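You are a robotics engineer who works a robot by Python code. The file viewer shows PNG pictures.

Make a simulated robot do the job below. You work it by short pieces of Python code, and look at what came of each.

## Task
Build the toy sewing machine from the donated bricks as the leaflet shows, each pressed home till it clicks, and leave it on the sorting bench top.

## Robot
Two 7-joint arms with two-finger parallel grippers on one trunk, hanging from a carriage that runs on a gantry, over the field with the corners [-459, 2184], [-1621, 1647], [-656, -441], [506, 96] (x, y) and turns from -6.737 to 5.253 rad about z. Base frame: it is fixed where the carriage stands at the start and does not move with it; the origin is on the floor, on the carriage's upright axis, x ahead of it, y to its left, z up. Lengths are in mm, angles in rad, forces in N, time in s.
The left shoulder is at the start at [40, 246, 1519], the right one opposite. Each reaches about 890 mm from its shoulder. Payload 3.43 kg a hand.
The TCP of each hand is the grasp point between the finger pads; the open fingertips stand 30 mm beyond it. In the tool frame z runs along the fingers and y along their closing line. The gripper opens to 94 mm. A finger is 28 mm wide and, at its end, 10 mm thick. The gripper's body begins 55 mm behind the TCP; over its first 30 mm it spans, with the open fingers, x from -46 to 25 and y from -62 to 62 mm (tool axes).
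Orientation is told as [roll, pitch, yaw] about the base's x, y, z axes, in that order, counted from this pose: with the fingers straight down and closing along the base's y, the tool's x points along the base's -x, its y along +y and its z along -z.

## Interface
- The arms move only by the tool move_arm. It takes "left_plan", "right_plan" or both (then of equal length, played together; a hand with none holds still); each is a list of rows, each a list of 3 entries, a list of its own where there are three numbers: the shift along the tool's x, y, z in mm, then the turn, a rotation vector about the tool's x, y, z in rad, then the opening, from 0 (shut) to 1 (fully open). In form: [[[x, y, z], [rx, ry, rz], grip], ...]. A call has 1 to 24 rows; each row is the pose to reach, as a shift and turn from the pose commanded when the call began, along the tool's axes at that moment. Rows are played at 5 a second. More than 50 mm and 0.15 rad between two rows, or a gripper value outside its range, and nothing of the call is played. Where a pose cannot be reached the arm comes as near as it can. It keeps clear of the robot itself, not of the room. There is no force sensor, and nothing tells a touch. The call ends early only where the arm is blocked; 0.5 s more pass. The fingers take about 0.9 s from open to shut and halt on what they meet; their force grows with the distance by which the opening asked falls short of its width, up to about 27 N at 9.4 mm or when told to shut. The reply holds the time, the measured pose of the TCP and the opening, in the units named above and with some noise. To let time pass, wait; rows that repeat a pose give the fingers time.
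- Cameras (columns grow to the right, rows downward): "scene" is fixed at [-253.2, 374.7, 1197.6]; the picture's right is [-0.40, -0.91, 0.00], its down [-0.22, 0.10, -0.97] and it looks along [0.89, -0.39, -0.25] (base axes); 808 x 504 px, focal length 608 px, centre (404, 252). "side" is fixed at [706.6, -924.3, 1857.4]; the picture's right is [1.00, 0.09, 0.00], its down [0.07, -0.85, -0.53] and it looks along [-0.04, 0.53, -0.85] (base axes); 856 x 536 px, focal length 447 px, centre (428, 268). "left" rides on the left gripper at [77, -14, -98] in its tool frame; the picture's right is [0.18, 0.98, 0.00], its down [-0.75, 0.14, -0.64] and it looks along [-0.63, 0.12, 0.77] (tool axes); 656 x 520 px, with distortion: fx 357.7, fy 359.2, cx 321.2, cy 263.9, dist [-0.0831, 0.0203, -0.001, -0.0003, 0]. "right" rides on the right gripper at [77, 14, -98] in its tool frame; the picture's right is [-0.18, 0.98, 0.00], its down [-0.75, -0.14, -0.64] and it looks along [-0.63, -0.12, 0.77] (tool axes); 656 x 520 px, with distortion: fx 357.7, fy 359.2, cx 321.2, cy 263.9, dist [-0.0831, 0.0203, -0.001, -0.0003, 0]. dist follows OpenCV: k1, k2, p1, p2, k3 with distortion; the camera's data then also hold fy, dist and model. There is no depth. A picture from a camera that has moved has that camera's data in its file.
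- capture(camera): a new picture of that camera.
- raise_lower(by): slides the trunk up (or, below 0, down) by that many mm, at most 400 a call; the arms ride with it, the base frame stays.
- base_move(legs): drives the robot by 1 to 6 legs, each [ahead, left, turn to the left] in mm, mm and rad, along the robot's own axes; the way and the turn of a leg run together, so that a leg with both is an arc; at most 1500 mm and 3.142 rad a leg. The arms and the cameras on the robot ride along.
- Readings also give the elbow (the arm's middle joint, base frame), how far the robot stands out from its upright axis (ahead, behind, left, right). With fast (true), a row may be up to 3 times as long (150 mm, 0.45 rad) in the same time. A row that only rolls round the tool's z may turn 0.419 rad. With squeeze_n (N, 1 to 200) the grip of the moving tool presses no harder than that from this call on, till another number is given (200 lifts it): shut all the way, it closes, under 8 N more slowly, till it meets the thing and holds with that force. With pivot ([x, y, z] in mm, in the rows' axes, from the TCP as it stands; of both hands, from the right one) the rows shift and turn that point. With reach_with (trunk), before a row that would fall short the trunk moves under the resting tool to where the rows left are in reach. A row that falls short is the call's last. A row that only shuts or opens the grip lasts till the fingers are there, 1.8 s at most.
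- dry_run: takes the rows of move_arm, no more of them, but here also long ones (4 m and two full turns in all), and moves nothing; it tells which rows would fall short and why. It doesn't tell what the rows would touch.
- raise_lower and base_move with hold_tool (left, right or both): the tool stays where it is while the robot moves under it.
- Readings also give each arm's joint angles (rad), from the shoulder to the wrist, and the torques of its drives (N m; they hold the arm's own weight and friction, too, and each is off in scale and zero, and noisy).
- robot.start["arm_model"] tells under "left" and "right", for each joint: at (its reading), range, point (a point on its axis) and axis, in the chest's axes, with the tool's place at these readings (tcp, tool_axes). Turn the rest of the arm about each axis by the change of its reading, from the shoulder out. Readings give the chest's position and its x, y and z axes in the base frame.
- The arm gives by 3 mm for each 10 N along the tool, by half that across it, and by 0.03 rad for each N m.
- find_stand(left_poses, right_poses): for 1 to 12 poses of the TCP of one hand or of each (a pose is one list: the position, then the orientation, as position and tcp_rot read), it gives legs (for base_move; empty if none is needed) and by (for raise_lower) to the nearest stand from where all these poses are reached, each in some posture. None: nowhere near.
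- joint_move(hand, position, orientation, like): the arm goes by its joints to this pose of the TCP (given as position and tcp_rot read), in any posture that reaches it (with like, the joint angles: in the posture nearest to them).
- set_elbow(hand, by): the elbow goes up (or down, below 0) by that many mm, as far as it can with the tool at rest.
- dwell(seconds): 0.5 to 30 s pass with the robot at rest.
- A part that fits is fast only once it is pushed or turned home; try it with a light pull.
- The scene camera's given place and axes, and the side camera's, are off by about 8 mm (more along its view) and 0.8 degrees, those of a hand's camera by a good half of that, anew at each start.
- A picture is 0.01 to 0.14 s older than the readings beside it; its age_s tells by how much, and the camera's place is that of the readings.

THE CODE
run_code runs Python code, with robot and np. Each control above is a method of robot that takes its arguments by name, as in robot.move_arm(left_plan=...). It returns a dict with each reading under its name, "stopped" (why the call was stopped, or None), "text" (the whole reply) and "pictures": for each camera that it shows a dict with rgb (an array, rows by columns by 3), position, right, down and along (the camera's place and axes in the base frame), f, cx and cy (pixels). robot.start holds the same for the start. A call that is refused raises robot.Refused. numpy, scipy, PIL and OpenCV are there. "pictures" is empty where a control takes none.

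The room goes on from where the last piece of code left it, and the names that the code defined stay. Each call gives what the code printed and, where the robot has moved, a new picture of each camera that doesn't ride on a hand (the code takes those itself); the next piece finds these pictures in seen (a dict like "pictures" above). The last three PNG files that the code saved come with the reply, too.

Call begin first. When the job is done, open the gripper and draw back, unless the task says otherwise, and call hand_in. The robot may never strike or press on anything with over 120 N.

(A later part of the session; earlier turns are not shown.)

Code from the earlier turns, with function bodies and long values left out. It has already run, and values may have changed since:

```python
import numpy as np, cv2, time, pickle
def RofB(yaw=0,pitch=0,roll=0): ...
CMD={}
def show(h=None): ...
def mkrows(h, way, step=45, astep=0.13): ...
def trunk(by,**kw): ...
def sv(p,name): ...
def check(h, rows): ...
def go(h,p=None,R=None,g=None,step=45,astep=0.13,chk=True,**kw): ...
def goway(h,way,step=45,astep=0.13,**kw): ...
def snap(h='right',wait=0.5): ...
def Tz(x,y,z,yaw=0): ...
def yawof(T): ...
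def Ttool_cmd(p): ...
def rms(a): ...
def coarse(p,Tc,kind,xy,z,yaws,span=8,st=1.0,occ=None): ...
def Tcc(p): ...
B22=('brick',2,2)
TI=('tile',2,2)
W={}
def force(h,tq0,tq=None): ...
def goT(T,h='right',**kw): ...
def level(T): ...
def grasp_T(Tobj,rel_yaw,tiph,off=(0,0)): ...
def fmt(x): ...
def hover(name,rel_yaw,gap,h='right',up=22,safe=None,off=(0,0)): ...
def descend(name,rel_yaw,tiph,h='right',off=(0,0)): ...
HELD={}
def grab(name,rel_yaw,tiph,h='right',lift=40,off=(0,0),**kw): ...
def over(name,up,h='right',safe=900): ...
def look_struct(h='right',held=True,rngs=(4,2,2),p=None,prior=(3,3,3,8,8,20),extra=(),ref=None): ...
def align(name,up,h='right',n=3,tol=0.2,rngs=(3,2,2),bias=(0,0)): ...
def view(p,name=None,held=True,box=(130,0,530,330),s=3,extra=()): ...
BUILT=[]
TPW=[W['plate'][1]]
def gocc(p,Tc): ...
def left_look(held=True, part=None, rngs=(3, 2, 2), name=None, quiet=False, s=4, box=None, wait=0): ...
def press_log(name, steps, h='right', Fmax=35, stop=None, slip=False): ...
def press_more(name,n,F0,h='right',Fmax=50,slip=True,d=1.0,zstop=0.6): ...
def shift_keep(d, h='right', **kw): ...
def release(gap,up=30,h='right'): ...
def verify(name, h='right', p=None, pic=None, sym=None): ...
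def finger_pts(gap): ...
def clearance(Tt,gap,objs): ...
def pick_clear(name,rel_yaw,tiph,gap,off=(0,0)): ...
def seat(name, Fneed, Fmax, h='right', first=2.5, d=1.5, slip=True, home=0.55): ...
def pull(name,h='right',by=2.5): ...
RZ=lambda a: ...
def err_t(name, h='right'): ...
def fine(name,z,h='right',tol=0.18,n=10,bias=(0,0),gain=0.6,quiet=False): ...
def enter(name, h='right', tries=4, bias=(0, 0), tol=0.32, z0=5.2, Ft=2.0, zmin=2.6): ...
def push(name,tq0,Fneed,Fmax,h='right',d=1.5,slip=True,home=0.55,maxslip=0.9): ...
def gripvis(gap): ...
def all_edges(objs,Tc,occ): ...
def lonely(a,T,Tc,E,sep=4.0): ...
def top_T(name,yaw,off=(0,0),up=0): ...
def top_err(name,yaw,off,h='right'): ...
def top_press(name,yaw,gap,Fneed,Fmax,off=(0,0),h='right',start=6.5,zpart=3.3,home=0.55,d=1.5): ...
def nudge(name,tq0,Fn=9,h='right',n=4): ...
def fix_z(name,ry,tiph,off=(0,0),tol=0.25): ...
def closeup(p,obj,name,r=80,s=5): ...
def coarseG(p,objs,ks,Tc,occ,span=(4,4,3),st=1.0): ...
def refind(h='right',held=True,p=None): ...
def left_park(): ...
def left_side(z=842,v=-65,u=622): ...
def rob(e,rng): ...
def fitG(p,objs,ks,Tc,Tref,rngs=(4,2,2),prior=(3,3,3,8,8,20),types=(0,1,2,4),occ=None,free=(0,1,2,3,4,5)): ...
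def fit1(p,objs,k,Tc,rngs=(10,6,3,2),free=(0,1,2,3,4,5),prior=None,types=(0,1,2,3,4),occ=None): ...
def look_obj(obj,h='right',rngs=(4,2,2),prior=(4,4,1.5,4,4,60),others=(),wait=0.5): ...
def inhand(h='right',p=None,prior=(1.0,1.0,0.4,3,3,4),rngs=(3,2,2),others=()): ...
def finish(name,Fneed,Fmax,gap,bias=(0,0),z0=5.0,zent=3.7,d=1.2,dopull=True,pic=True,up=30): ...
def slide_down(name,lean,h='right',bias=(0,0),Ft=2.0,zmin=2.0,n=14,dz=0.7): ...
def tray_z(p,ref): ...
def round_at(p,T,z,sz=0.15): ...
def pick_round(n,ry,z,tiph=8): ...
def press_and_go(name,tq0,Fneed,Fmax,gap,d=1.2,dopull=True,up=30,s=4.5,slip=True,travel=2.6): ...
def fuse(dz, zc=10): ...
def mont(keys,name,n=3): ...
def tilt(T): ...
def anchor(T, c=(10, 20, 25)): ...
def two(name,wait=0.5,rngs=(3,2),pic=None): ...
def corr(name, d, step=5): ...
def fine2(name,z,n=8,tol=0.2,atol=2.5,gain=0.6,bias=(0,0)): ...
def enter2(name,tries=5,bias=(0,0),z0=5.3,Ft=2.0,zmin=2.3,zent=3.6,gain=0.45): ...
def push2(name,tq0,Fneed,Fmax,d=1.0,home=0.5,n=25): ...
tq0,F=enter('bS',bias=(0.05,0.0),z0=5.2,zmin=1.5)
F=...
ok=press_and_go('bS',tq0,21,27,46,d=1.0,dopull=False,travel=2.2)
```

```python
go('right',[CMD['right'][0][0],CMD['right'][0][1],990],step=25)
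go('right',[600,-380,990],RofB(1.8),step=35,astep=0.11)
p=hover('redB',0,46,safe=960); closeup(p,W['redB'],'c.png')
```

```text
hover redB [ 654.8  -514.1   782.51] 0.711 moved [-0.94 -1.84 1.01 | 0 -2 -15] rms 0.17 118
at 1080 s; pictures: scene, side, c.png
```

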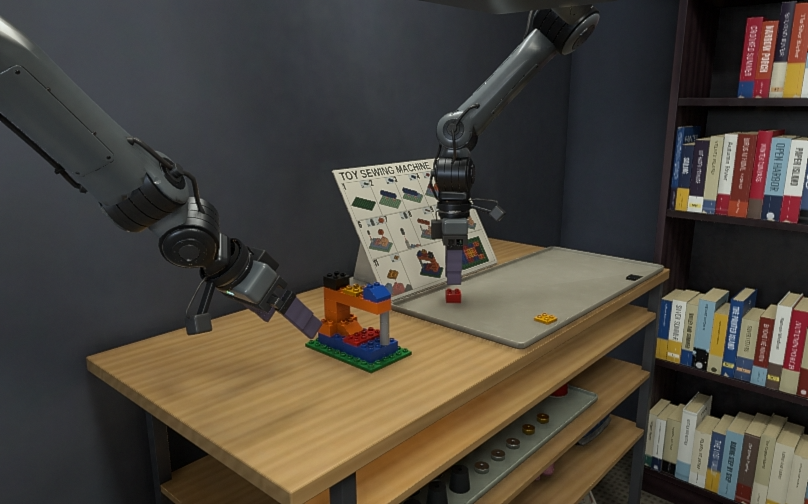

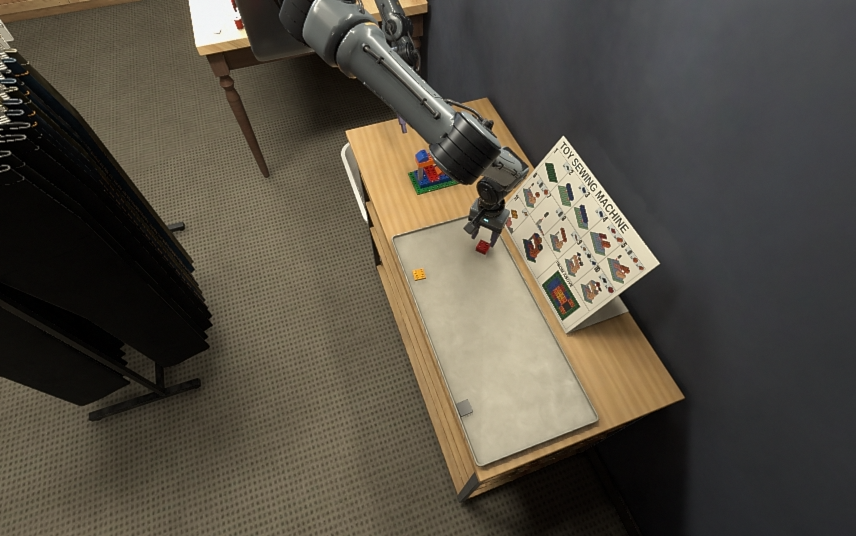

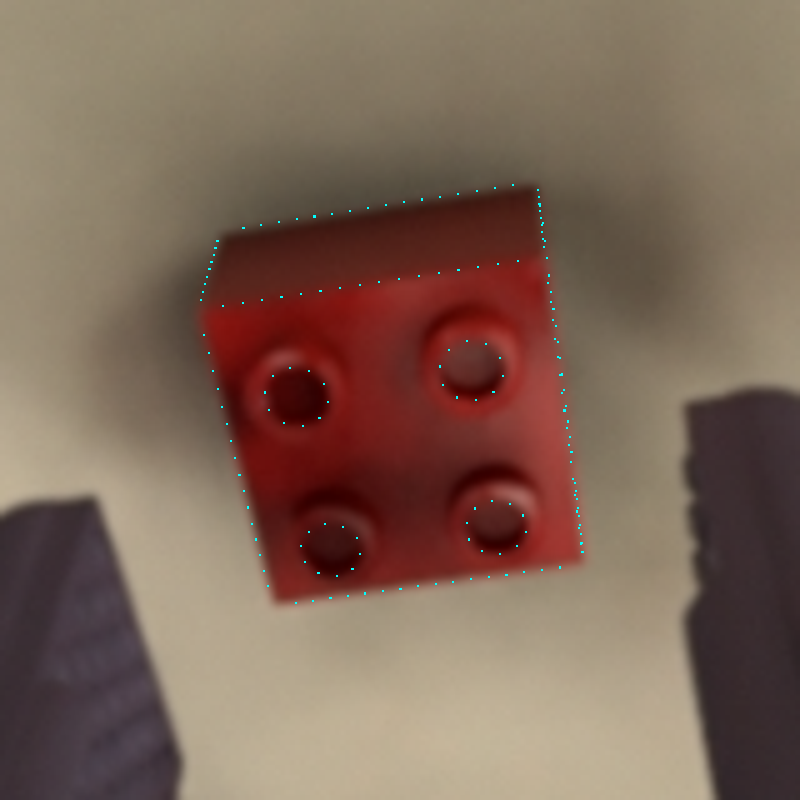

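```python
p=descend('redB',0,8); fix_z('redB',0,8,tol=0.5)
p=grab('redB',0,8,lift=60); W.pop('redB'); closeup(p,(B22,Ttool_cmd(p)@HELD['M']),'c.png'); HELD['sym']=RZ(np.pi)
go('left',[622,-50,905],step=15); refind('left')
goway('right',[([620,-500,995],None,None),([600,-400,995],RofB(1.8),None)],step=35,astep=0.11)
over('red',22,safe=995); p=refind(); p=align('red',8,n=2); view(p,'b.png'); pl,o=left_look(name='a.png',s=4.5,rngs=(4,3,2))
print(err_t('red'))
```

```text
at grasp: tool off by [-0.25 -0.08 -0.21 | 0 0 -1] rms 0.34 113
in hand vs ideal [0.05 -0.09 -0.50 | -1 -1 1] rms 0.31 88 gap 30.5
 refind [-1.  0. -1.] rms 0.41 549 [ 622.8  -209.82  777.61] 0.003
 align [-0.82 -0.14 22.47 | -4 5 -6] rms 0.42 554
 align [-0.04 0.33 8.01 | 3 -1 3] rms 0.39 535
 align [0.66 -0.43 8.01 | -4 -6 3] rms 0.38 531
 side view: part differs by [0.69 0.00 0.78 | 0 2 -0] rms 0.16 24 | struct rms 0.52 1593
[-0.49  0.28  8.01]
at 1098 s; pictures: scene, side, c.png, b.png, a.png
```

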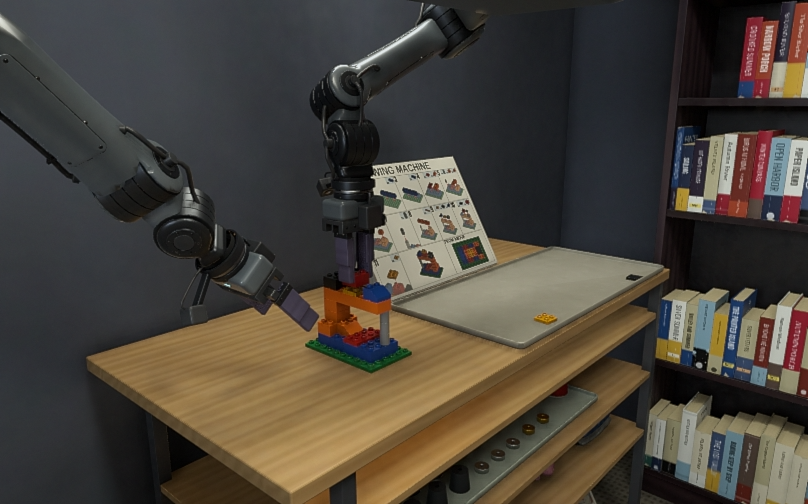

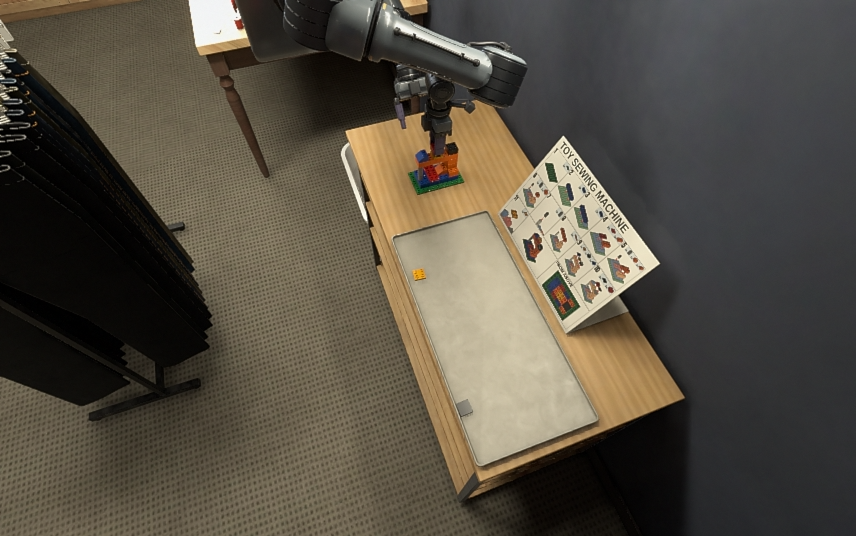

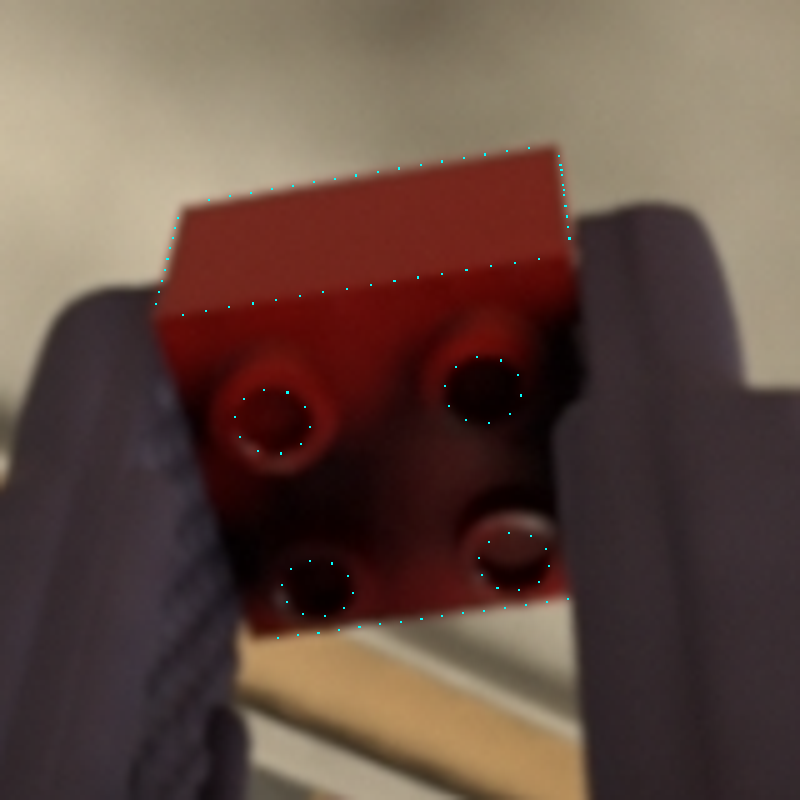

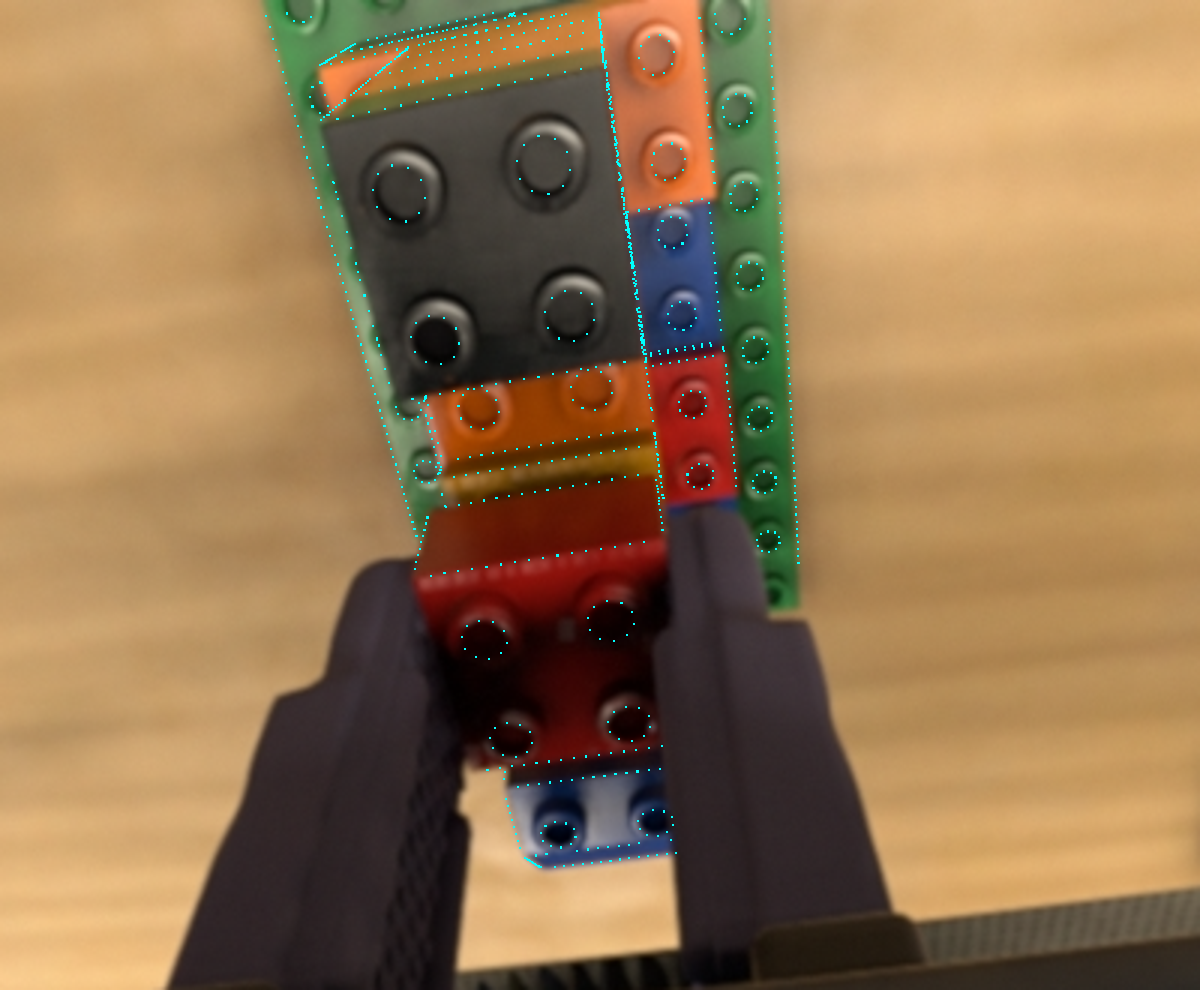

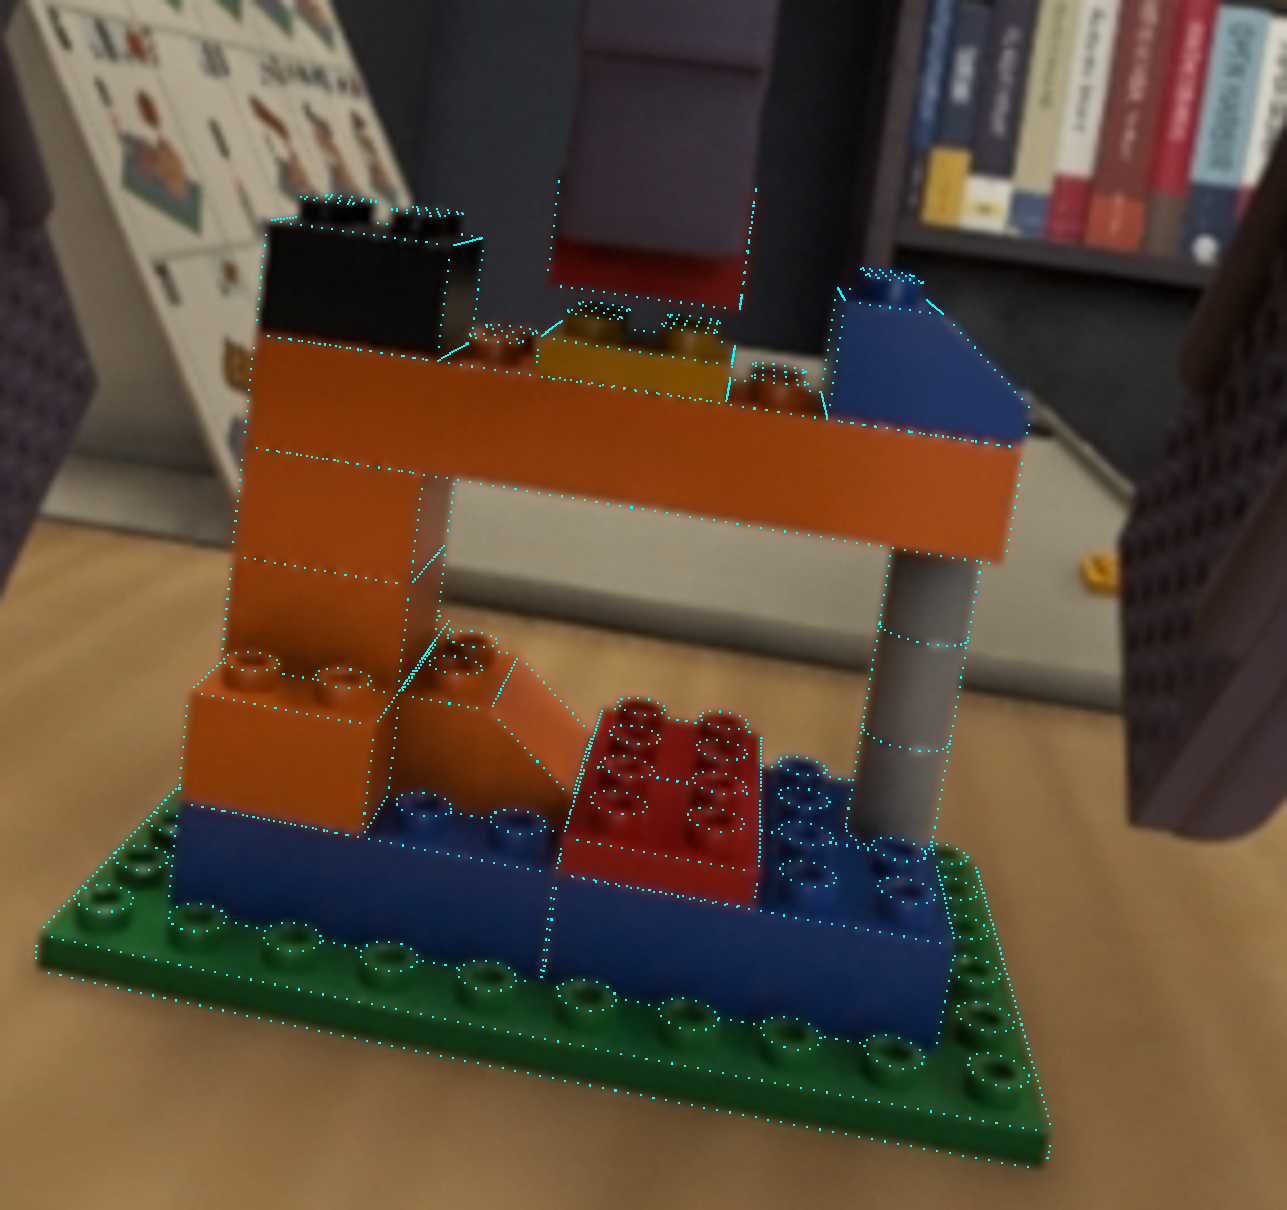

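```python
fuse(0.45)
tq0,F=enter('red',bias=(-0.05,-0.05),z0=5.2,zmin=1.5); print(err_t('red'),F)
pl,o=left_look(name='a.png',s=4.5,rngs=(3,2))
```

```text
in hand now [-0.22 -0.03 -0.05 | -1 -1 1]
 fine (-0.17 0.21 3.23) (0.47 -0.50 0.14) (0.49 -0.52 0.09) (-0.23 0.21 0.12) | [0.45 -0.31 5.32 | -4 -7 4] rms 0.37
 down (-0.22 0.18 4.24 F0.1) (0.08 -0.14 3.37 F1.2) (0.09 -0.14 3.34 F0.5) (0.07 -0.14 2.99 F2.9)
[ 0.02 -0.19  2.99] [-0.23 -0.03  2.91]
 side view: part differs by [0.40 -0.00 0.53 | 0 0 -0] rms 0.15 18 | struct rms 0.54 1617
at 1106 s; pictures: scene, side, a.png
```

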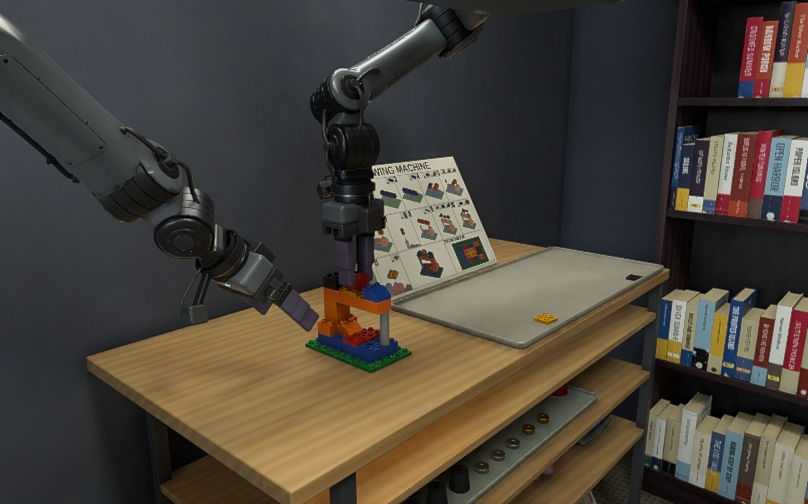

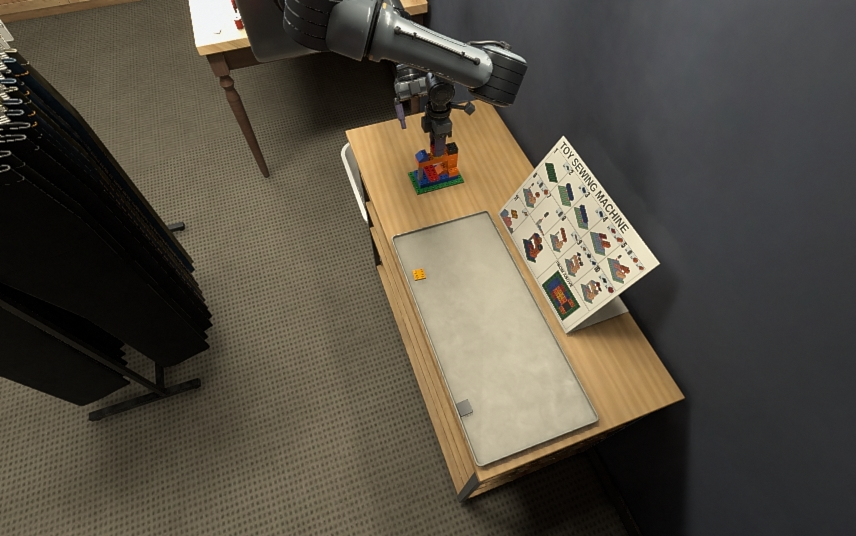

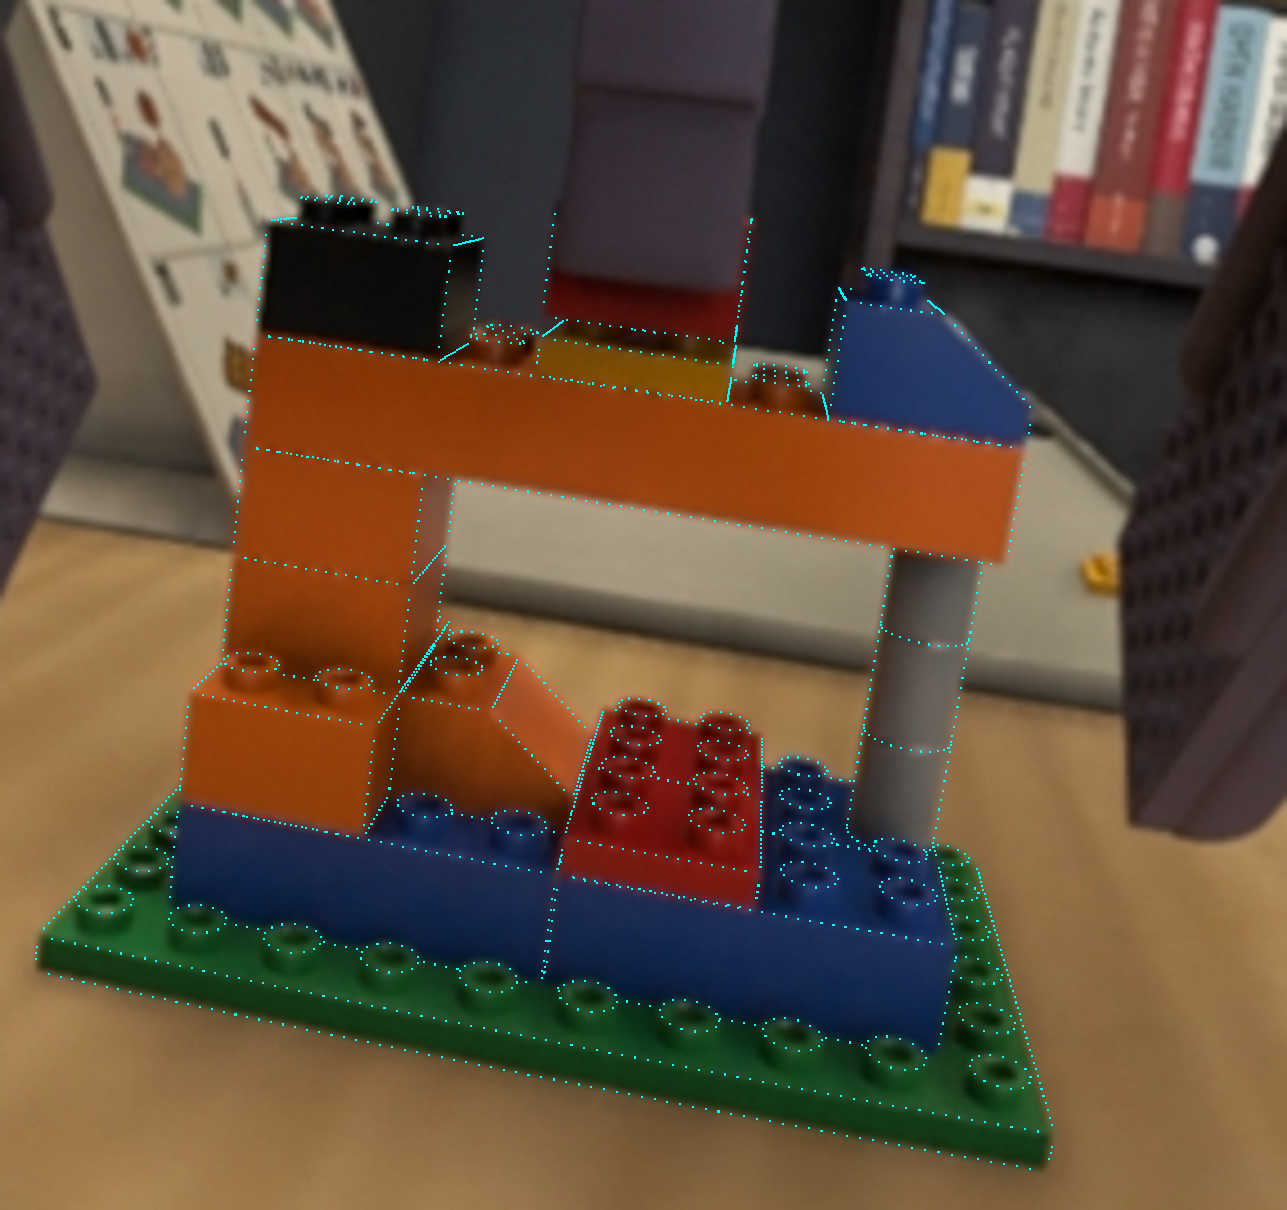

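```python
ok=press_and_go('red',tq0,21,27,46,d=1.0,dopull=False,travel=2.7); print(ok,BUILT)
```

```text
(0.01 -0.34 2.67) F 6.2 give 1.5 slip -0.06 rms 0.41
   (0.02 -0.33 2.67) F 7.8 give 2.5 slip -0.06 rms 0.42
   (0.01 -0.32 2.45) F 10.4 give 3.3 slip -0.05 rms 0.42
   (0.03 -0.29 2.06) F 12.6 give 3.9 slip -0.06 rms 0.42
   (0.04 -0.34 1.20) F 12.8 give 4.1 slip -0.03 rms 0.45
   (0.06 -0.27 0.05) F 11.8 give 3.9 slip -0.03 rms 0.43
   (0.07 -0.24 -0.14) F 12.6 give 4.7 slip -0.04 rms 0.41
   (0.06 -0.27 -0.23) F 16.9 give 5.6 slip -0.03 rms 0.41
   (0.08 -0.28 -0.22) F 21.4 give 6.6 slip -0.05 rms 0.41
  unloaded [0.09 0.14 -0.17 | -2 -6 1] F [ 0.  -0.4  1.2] HOME
verify red [0.00 0.04 -0.21 | 6 1 -0] rms 0.41 125 | rest 0.42 601 plate at [ 623.88 -209.18  778.32] -0.0
True ['A', 'B', 'C', 'D', 'r1', 'r2', 'o24', 'oS', 'o1', 'n1', 'n2', 'o2', 'n3', 'arm', 'y1', 'k', 'bS', 'red']
at 1118 s; pictures: scene, side, b.png, a.png
```

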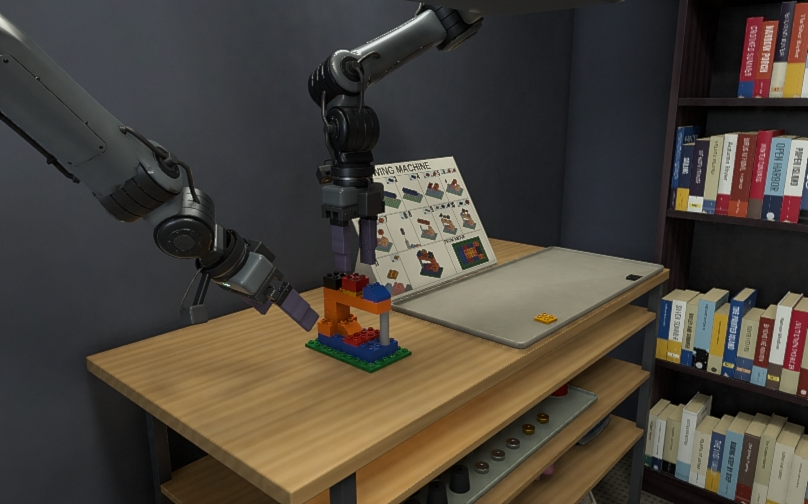

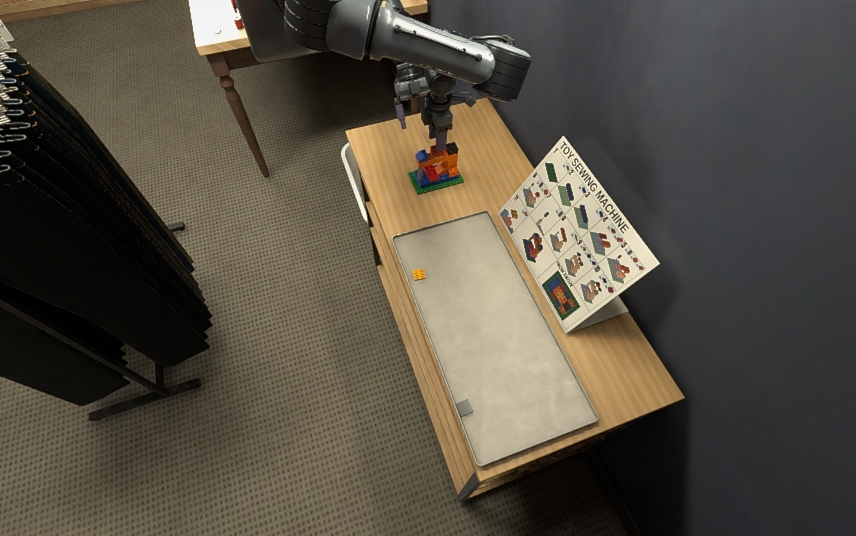

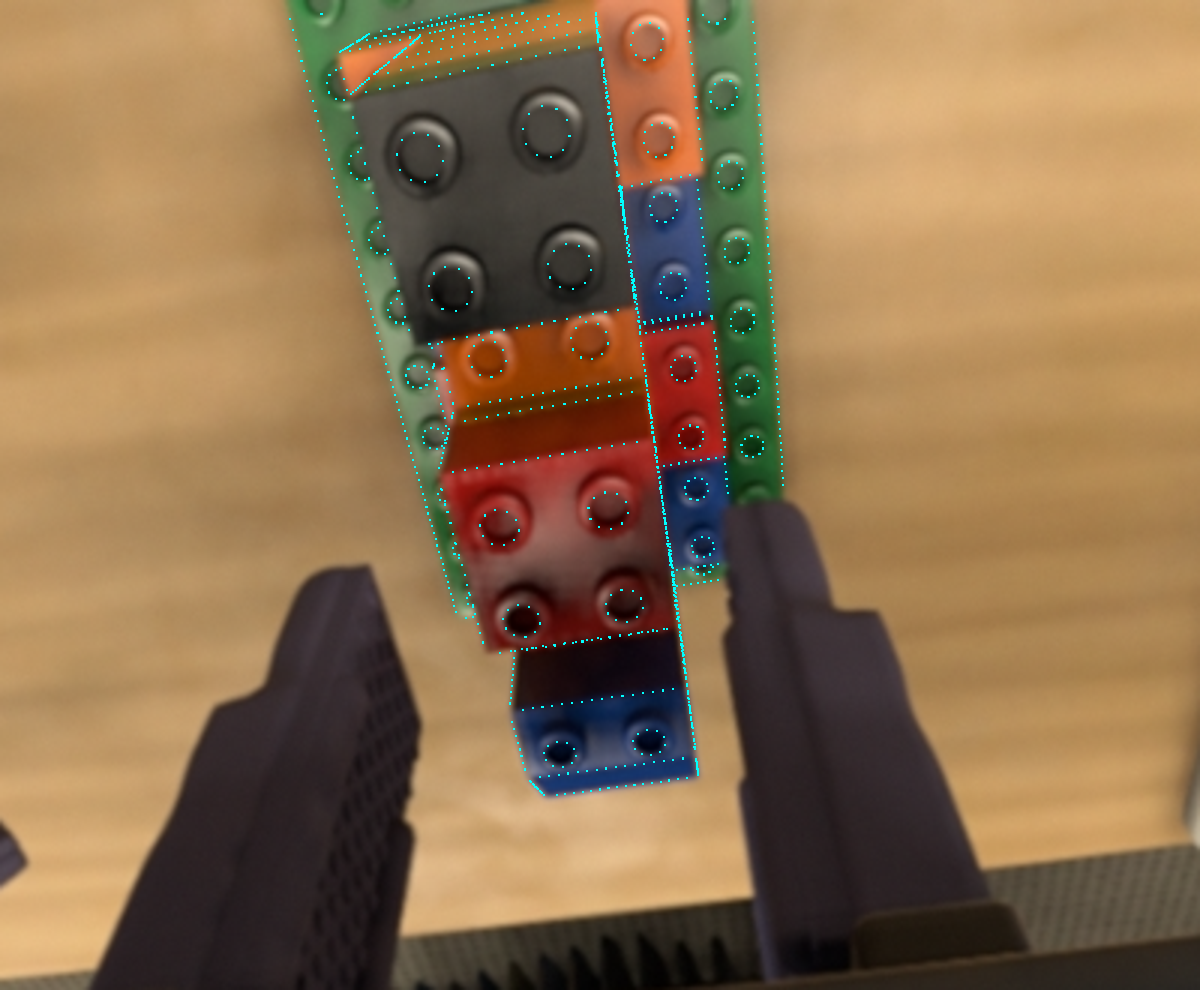

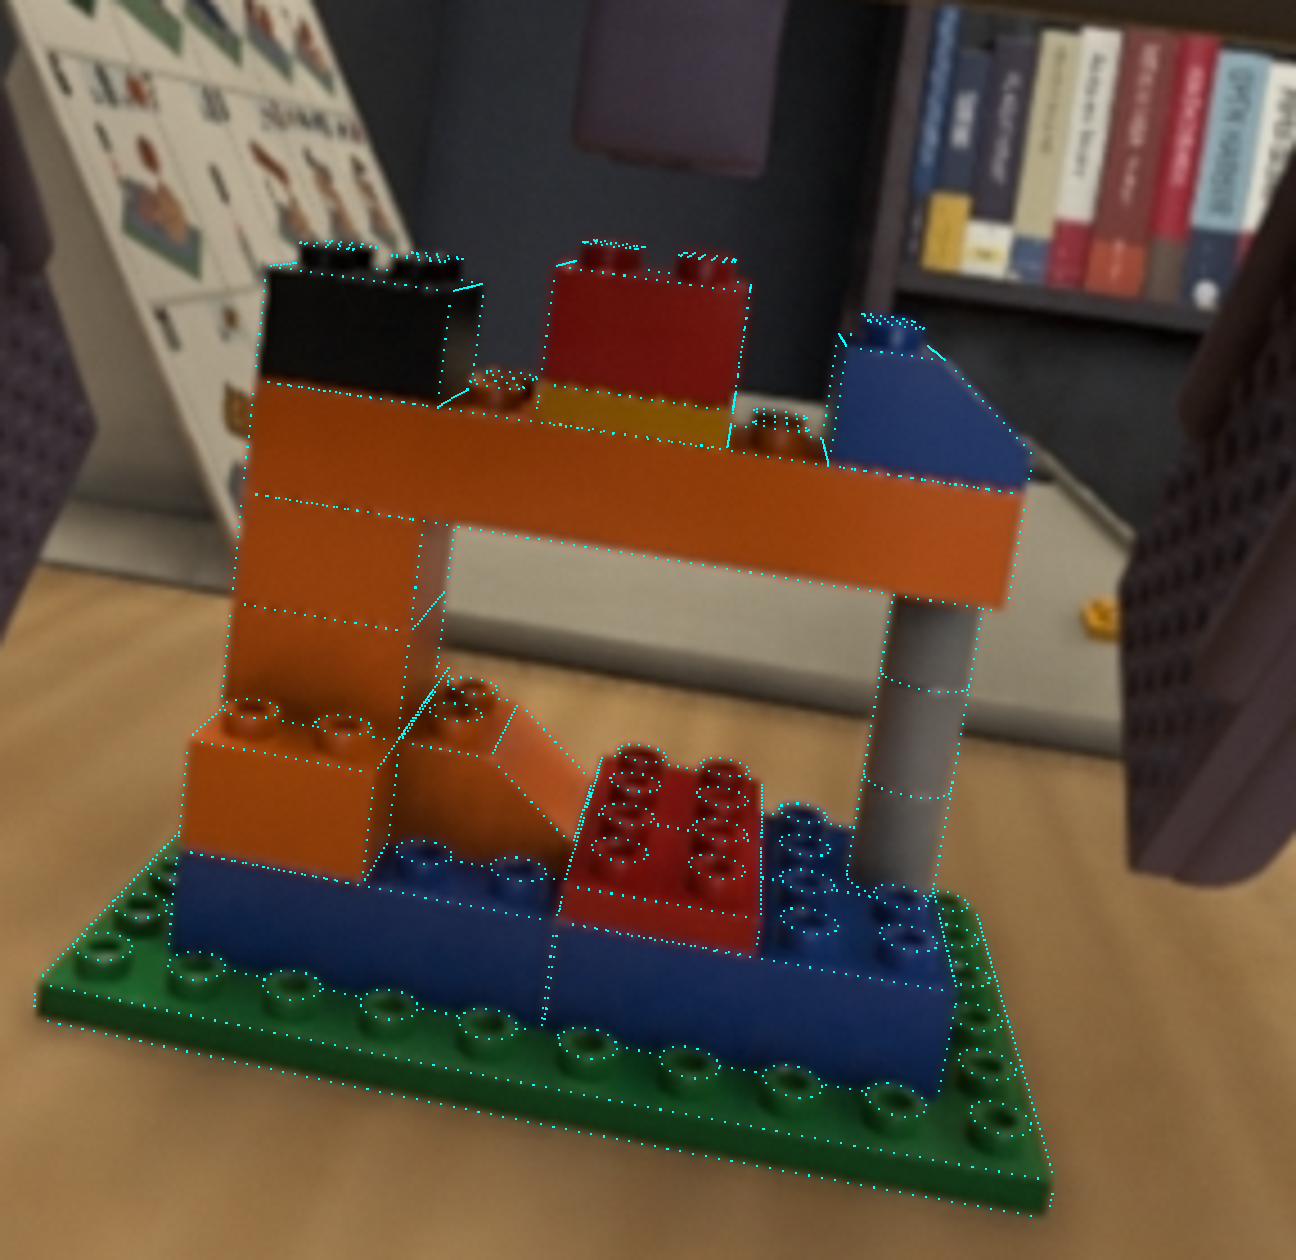

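```python
go('right',[CMD['right'][0][0],CMD['right'][0][1],1000],step=25)
goway('right',[([590,-400,1000],RofB(1.8),None),([520,-720,900],RofB(0.3),None)],step=40,astep=0.12)
T=grasp_T(level(W['tile'][1]),0,1.5)
print(check('right',mkrows('right',[([T[0,3],T[1,3],880],T[:3,:3],None),(T[:3,3],None,None)])))
show()
```

```text
right hand would fall short: row 7 (row 7: the arm is stretched; short by 20.0 mm and 0.0 rad; the last pose is in reach with the trunk moved by -150.0 mm; with reach_with the robot looks for a place from which the rows are in reach)
left pos [620.11 -49.13 903.5 ] rpy [-0.001, -0.751, -1.569] gap 94.1 cmd-meas [ 1.89 -0.87  1.5 ] q [1.042, 0.726, -2.089, 1.765, -0.178, -0.012, 0.75]
right pos [ 519.24 -719.69  899.3 ] rpy [0.009, 0.0, 0.29] gap 45.8 cmd-meas [ 0.76 -0.31  0.7 ] q [0.906, 1.524, -1.922, 1.553, -0.557, -0.007, 1.309]
at 1125 s; pictures: scene, side
```

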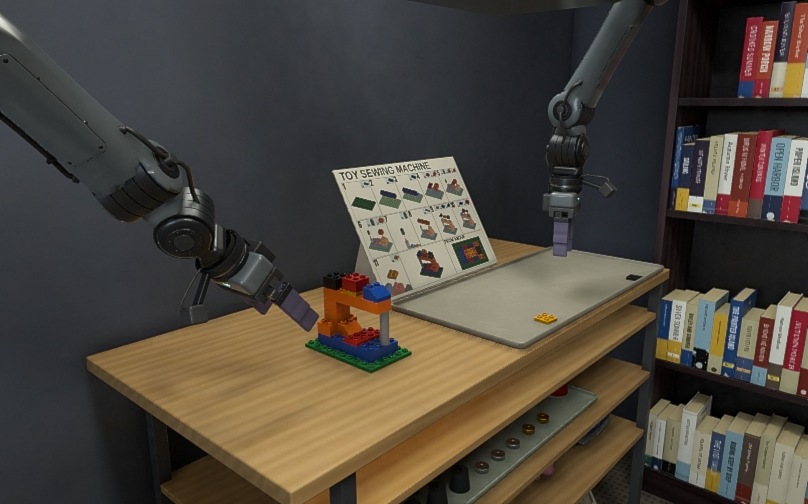

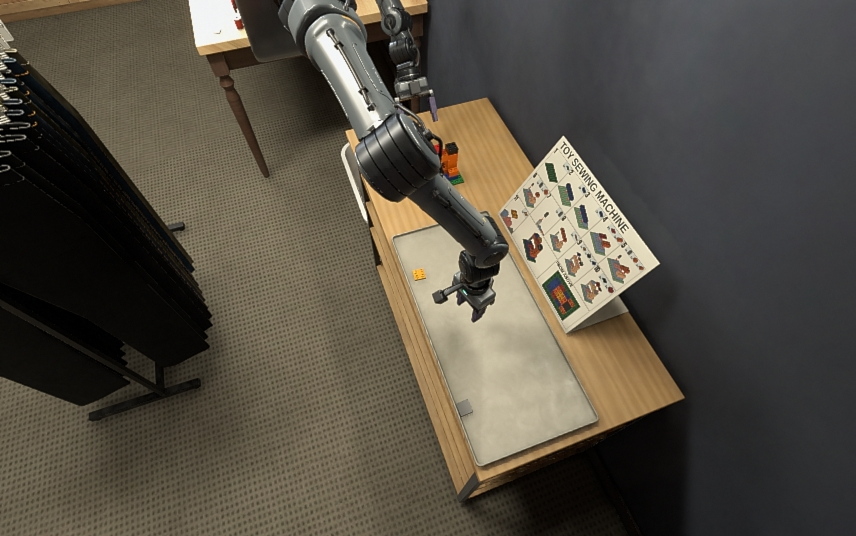

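```python
left_park(); show('left')
trunk(-150,hold_tool='right'); show()
p=hover('tile',0,46,safe=880,up=18); closeup(p,W['tile'],'c.png'); sv(p,'d.png')
```

```text
left pos [ 599.43  200.93 1081.8 ] rpy [0.0, -0.754, -1.572] gap 94.1 cmd-meas [ 0.57 -0.93 -1.8 ] q [1.445, 1.583, -2.004, 2.087, -0.75, 0.419, 0.463]
left pos [600.48 201.54 931.  ] rpy [-0.001, -0.751, -1.568] gap 94.1 cmd-meas [0. 0. 0.] q [1.496, 1.581, -2.054, 2.089, -0.752, 0.417, 0.464]
right pos [ 519.16 -720.1   901.6 ] rpy [0.007, 0.0, 0.29] gap 45.8 cmd-meas [0. 0. 0.] q [1.187, 1.855, -1.738, 1.862, -1.028, -0.038, 1.265]
hover tile [ 431.53 -916.52  781.28] 0.027 moved [-0.52 1.32 -0.22 | -2 3 -12] rms 0.74 82
at 1133 s; pictures: scene, side, c.png, d.png
```

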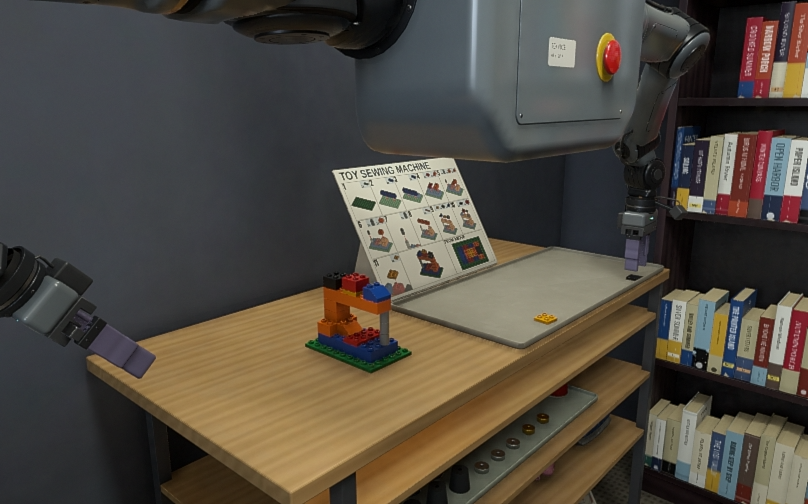

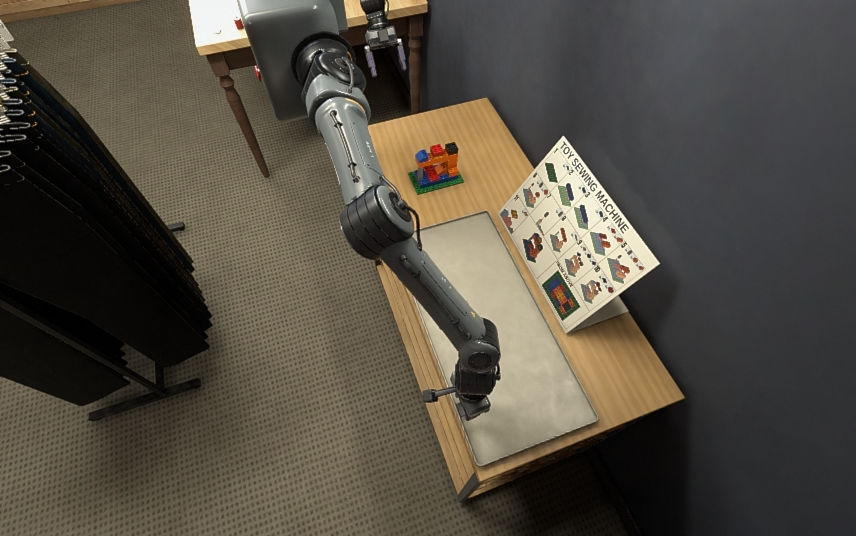

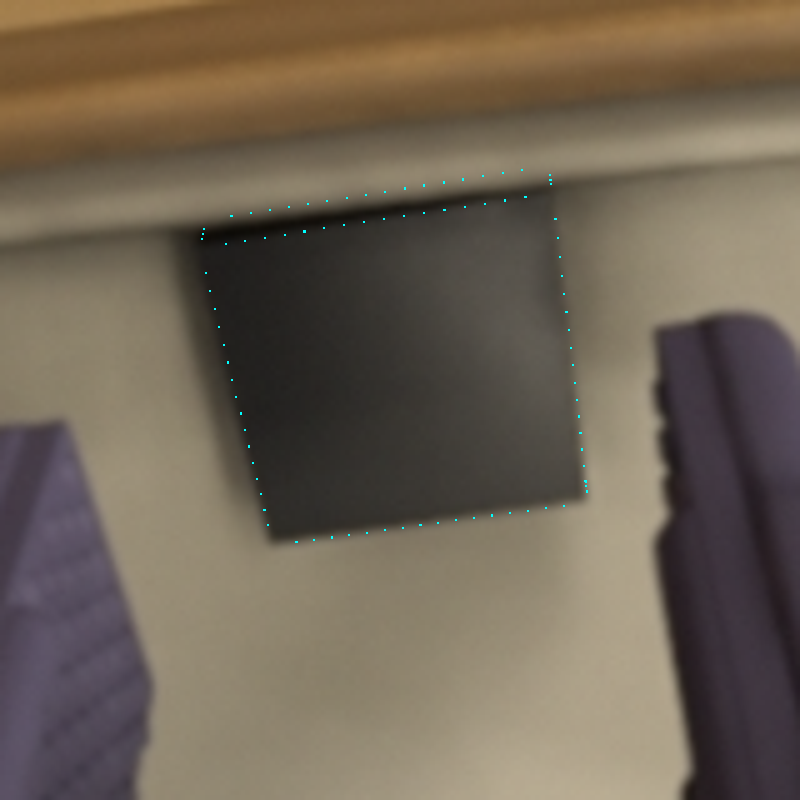

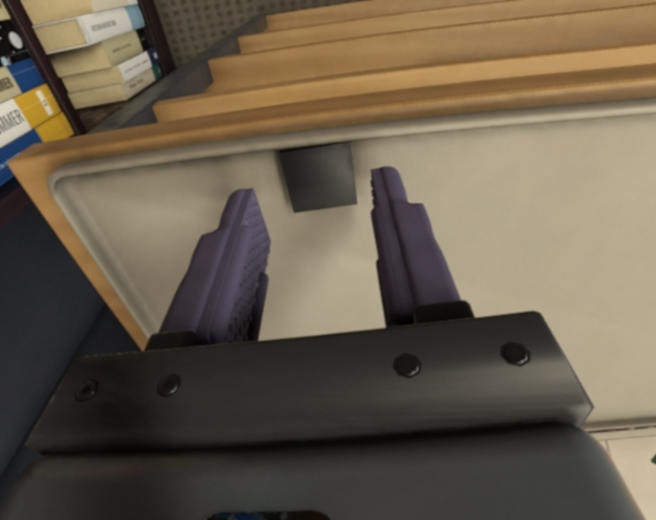

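```python
T0t=W['tile'][1].copy()
go('right',CMD['right'][0]+[0,0,10],step=10)
T=grasp_T(level(T0t),np.pi/2,32); goT(T,astep=0.12,g=70/94)
p1=snap(wait=1.0); Tc=Tcc(p1)
T1,sc=coarse(p1,Tc,TI,T0t[:2,3],T0t[2,3],[yawof(T0t)],span=5,st=0.7)
T2,a=fit1(p1,[(TI,T1)],0,Tc,rngs=(3,2,2),prior=(4,4,2.5,2,2,60),types=(0,1,2,4)); print(T2[:3,3],yawof(T2),rms(a))
closeup(p1,(TI,T2),'c.png',r=90,s=5); sv(p1,'d.png')
```

```text
[ 428.33 -915.91  782.86] 0.006650313264164043 0.43
at 1137 s; pictures: scene, side, c.png, d.png
```

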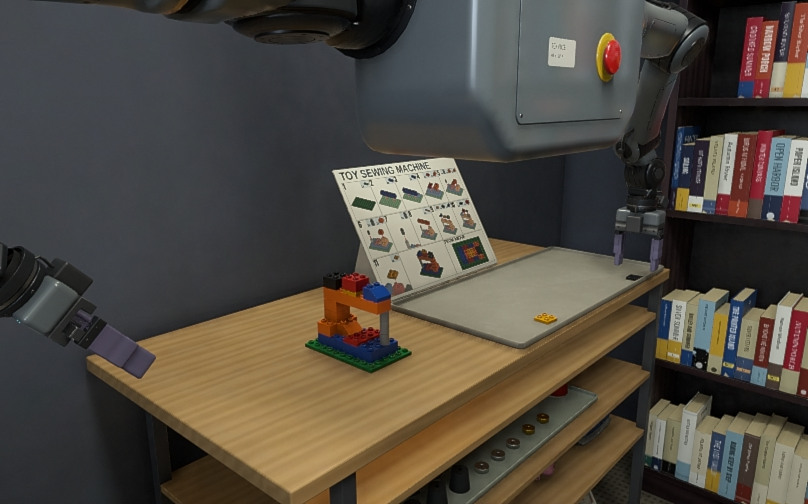

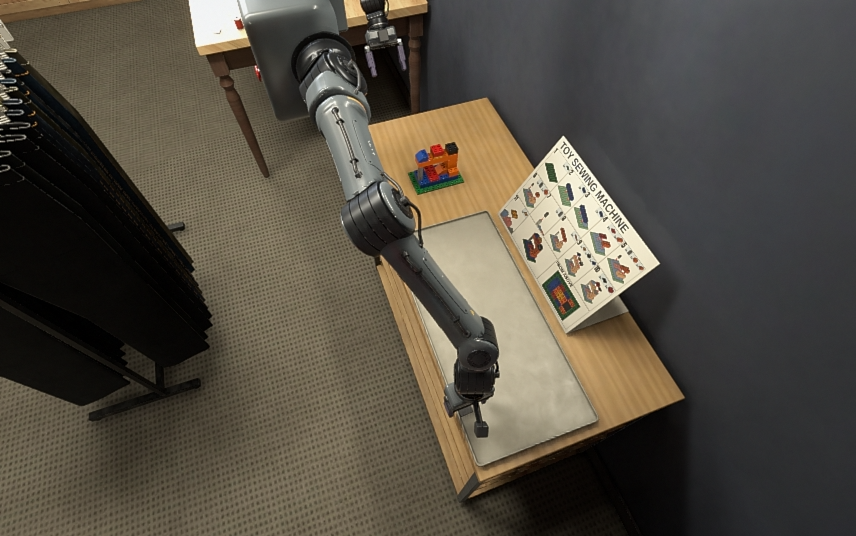

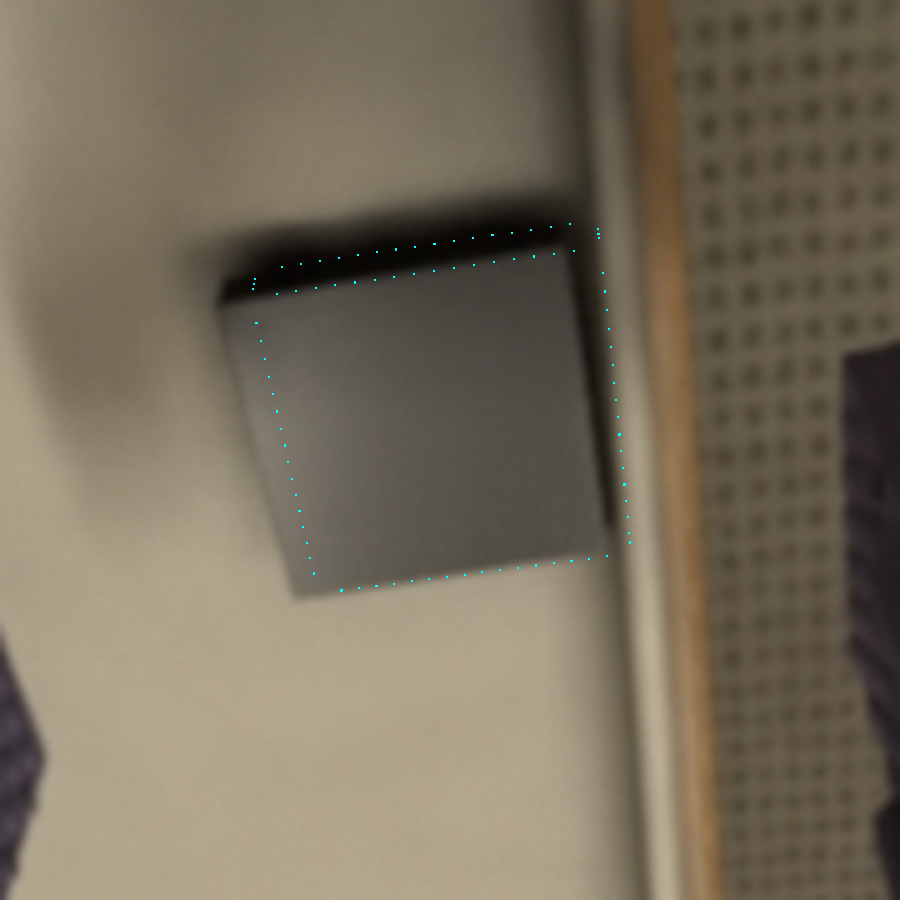

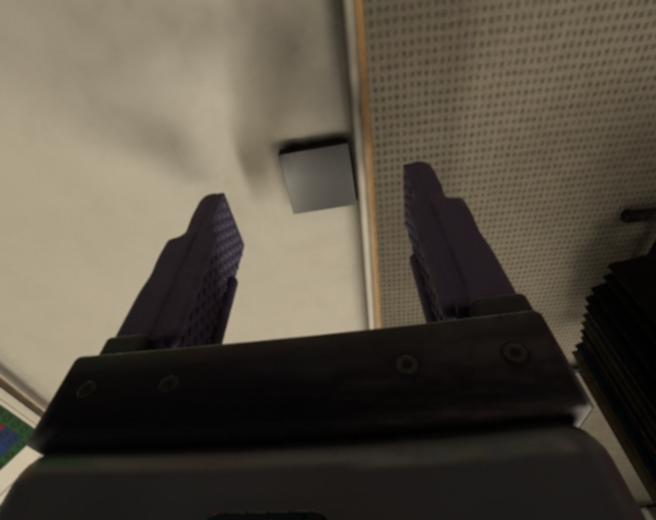

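```python
Tg=Tz(431.3,-915.9,782.8,0.027)
T2,a=fit1(p1,[(TI,Tg)],0,Tcc(p1),rngs=(2,2,1.5),prior=(1,1,2.5,1,1,30),types=(0,)); print(T2[:3,3],yawof(T2),rms(a))
closeup(p1,(TI,T2),'b.png',r=70,s=5)
T=grasp_T(level(T2),np.pi-0.02,24); goT(T,astep=0.12,g=46/94)
p2=snap(wait=1.0)
T3,a=fit1(p2,[(TI,level(T2))],0,Tcc(p2),rngs=(4,3,2,2),prior=(2,2,2.5,1,1,30),types=(0,)); print(T3[:3,3],yawof(T3),rms(a))
closeup(p2,(TI,T3),'c.png',r=70,s=5); show('right')
```

```text
[ 431.6  -916.19  783.51] 0.03896700596301282 0.3
[ 432.94 -916.2   782.63] 0.03956211673430279 0.22
right pos [ 431.92 -917.18  838.1 ] rpy [0.004, -0.004, -3.122] gap 45.6 cmd-meas [-0.32  0.99  0.31] q [0.52, 1.667, -1.6, 1.103, -0.565, 0.485, -1.881]
at 1142 s; pictures: scene, side, b.png, c.png
```

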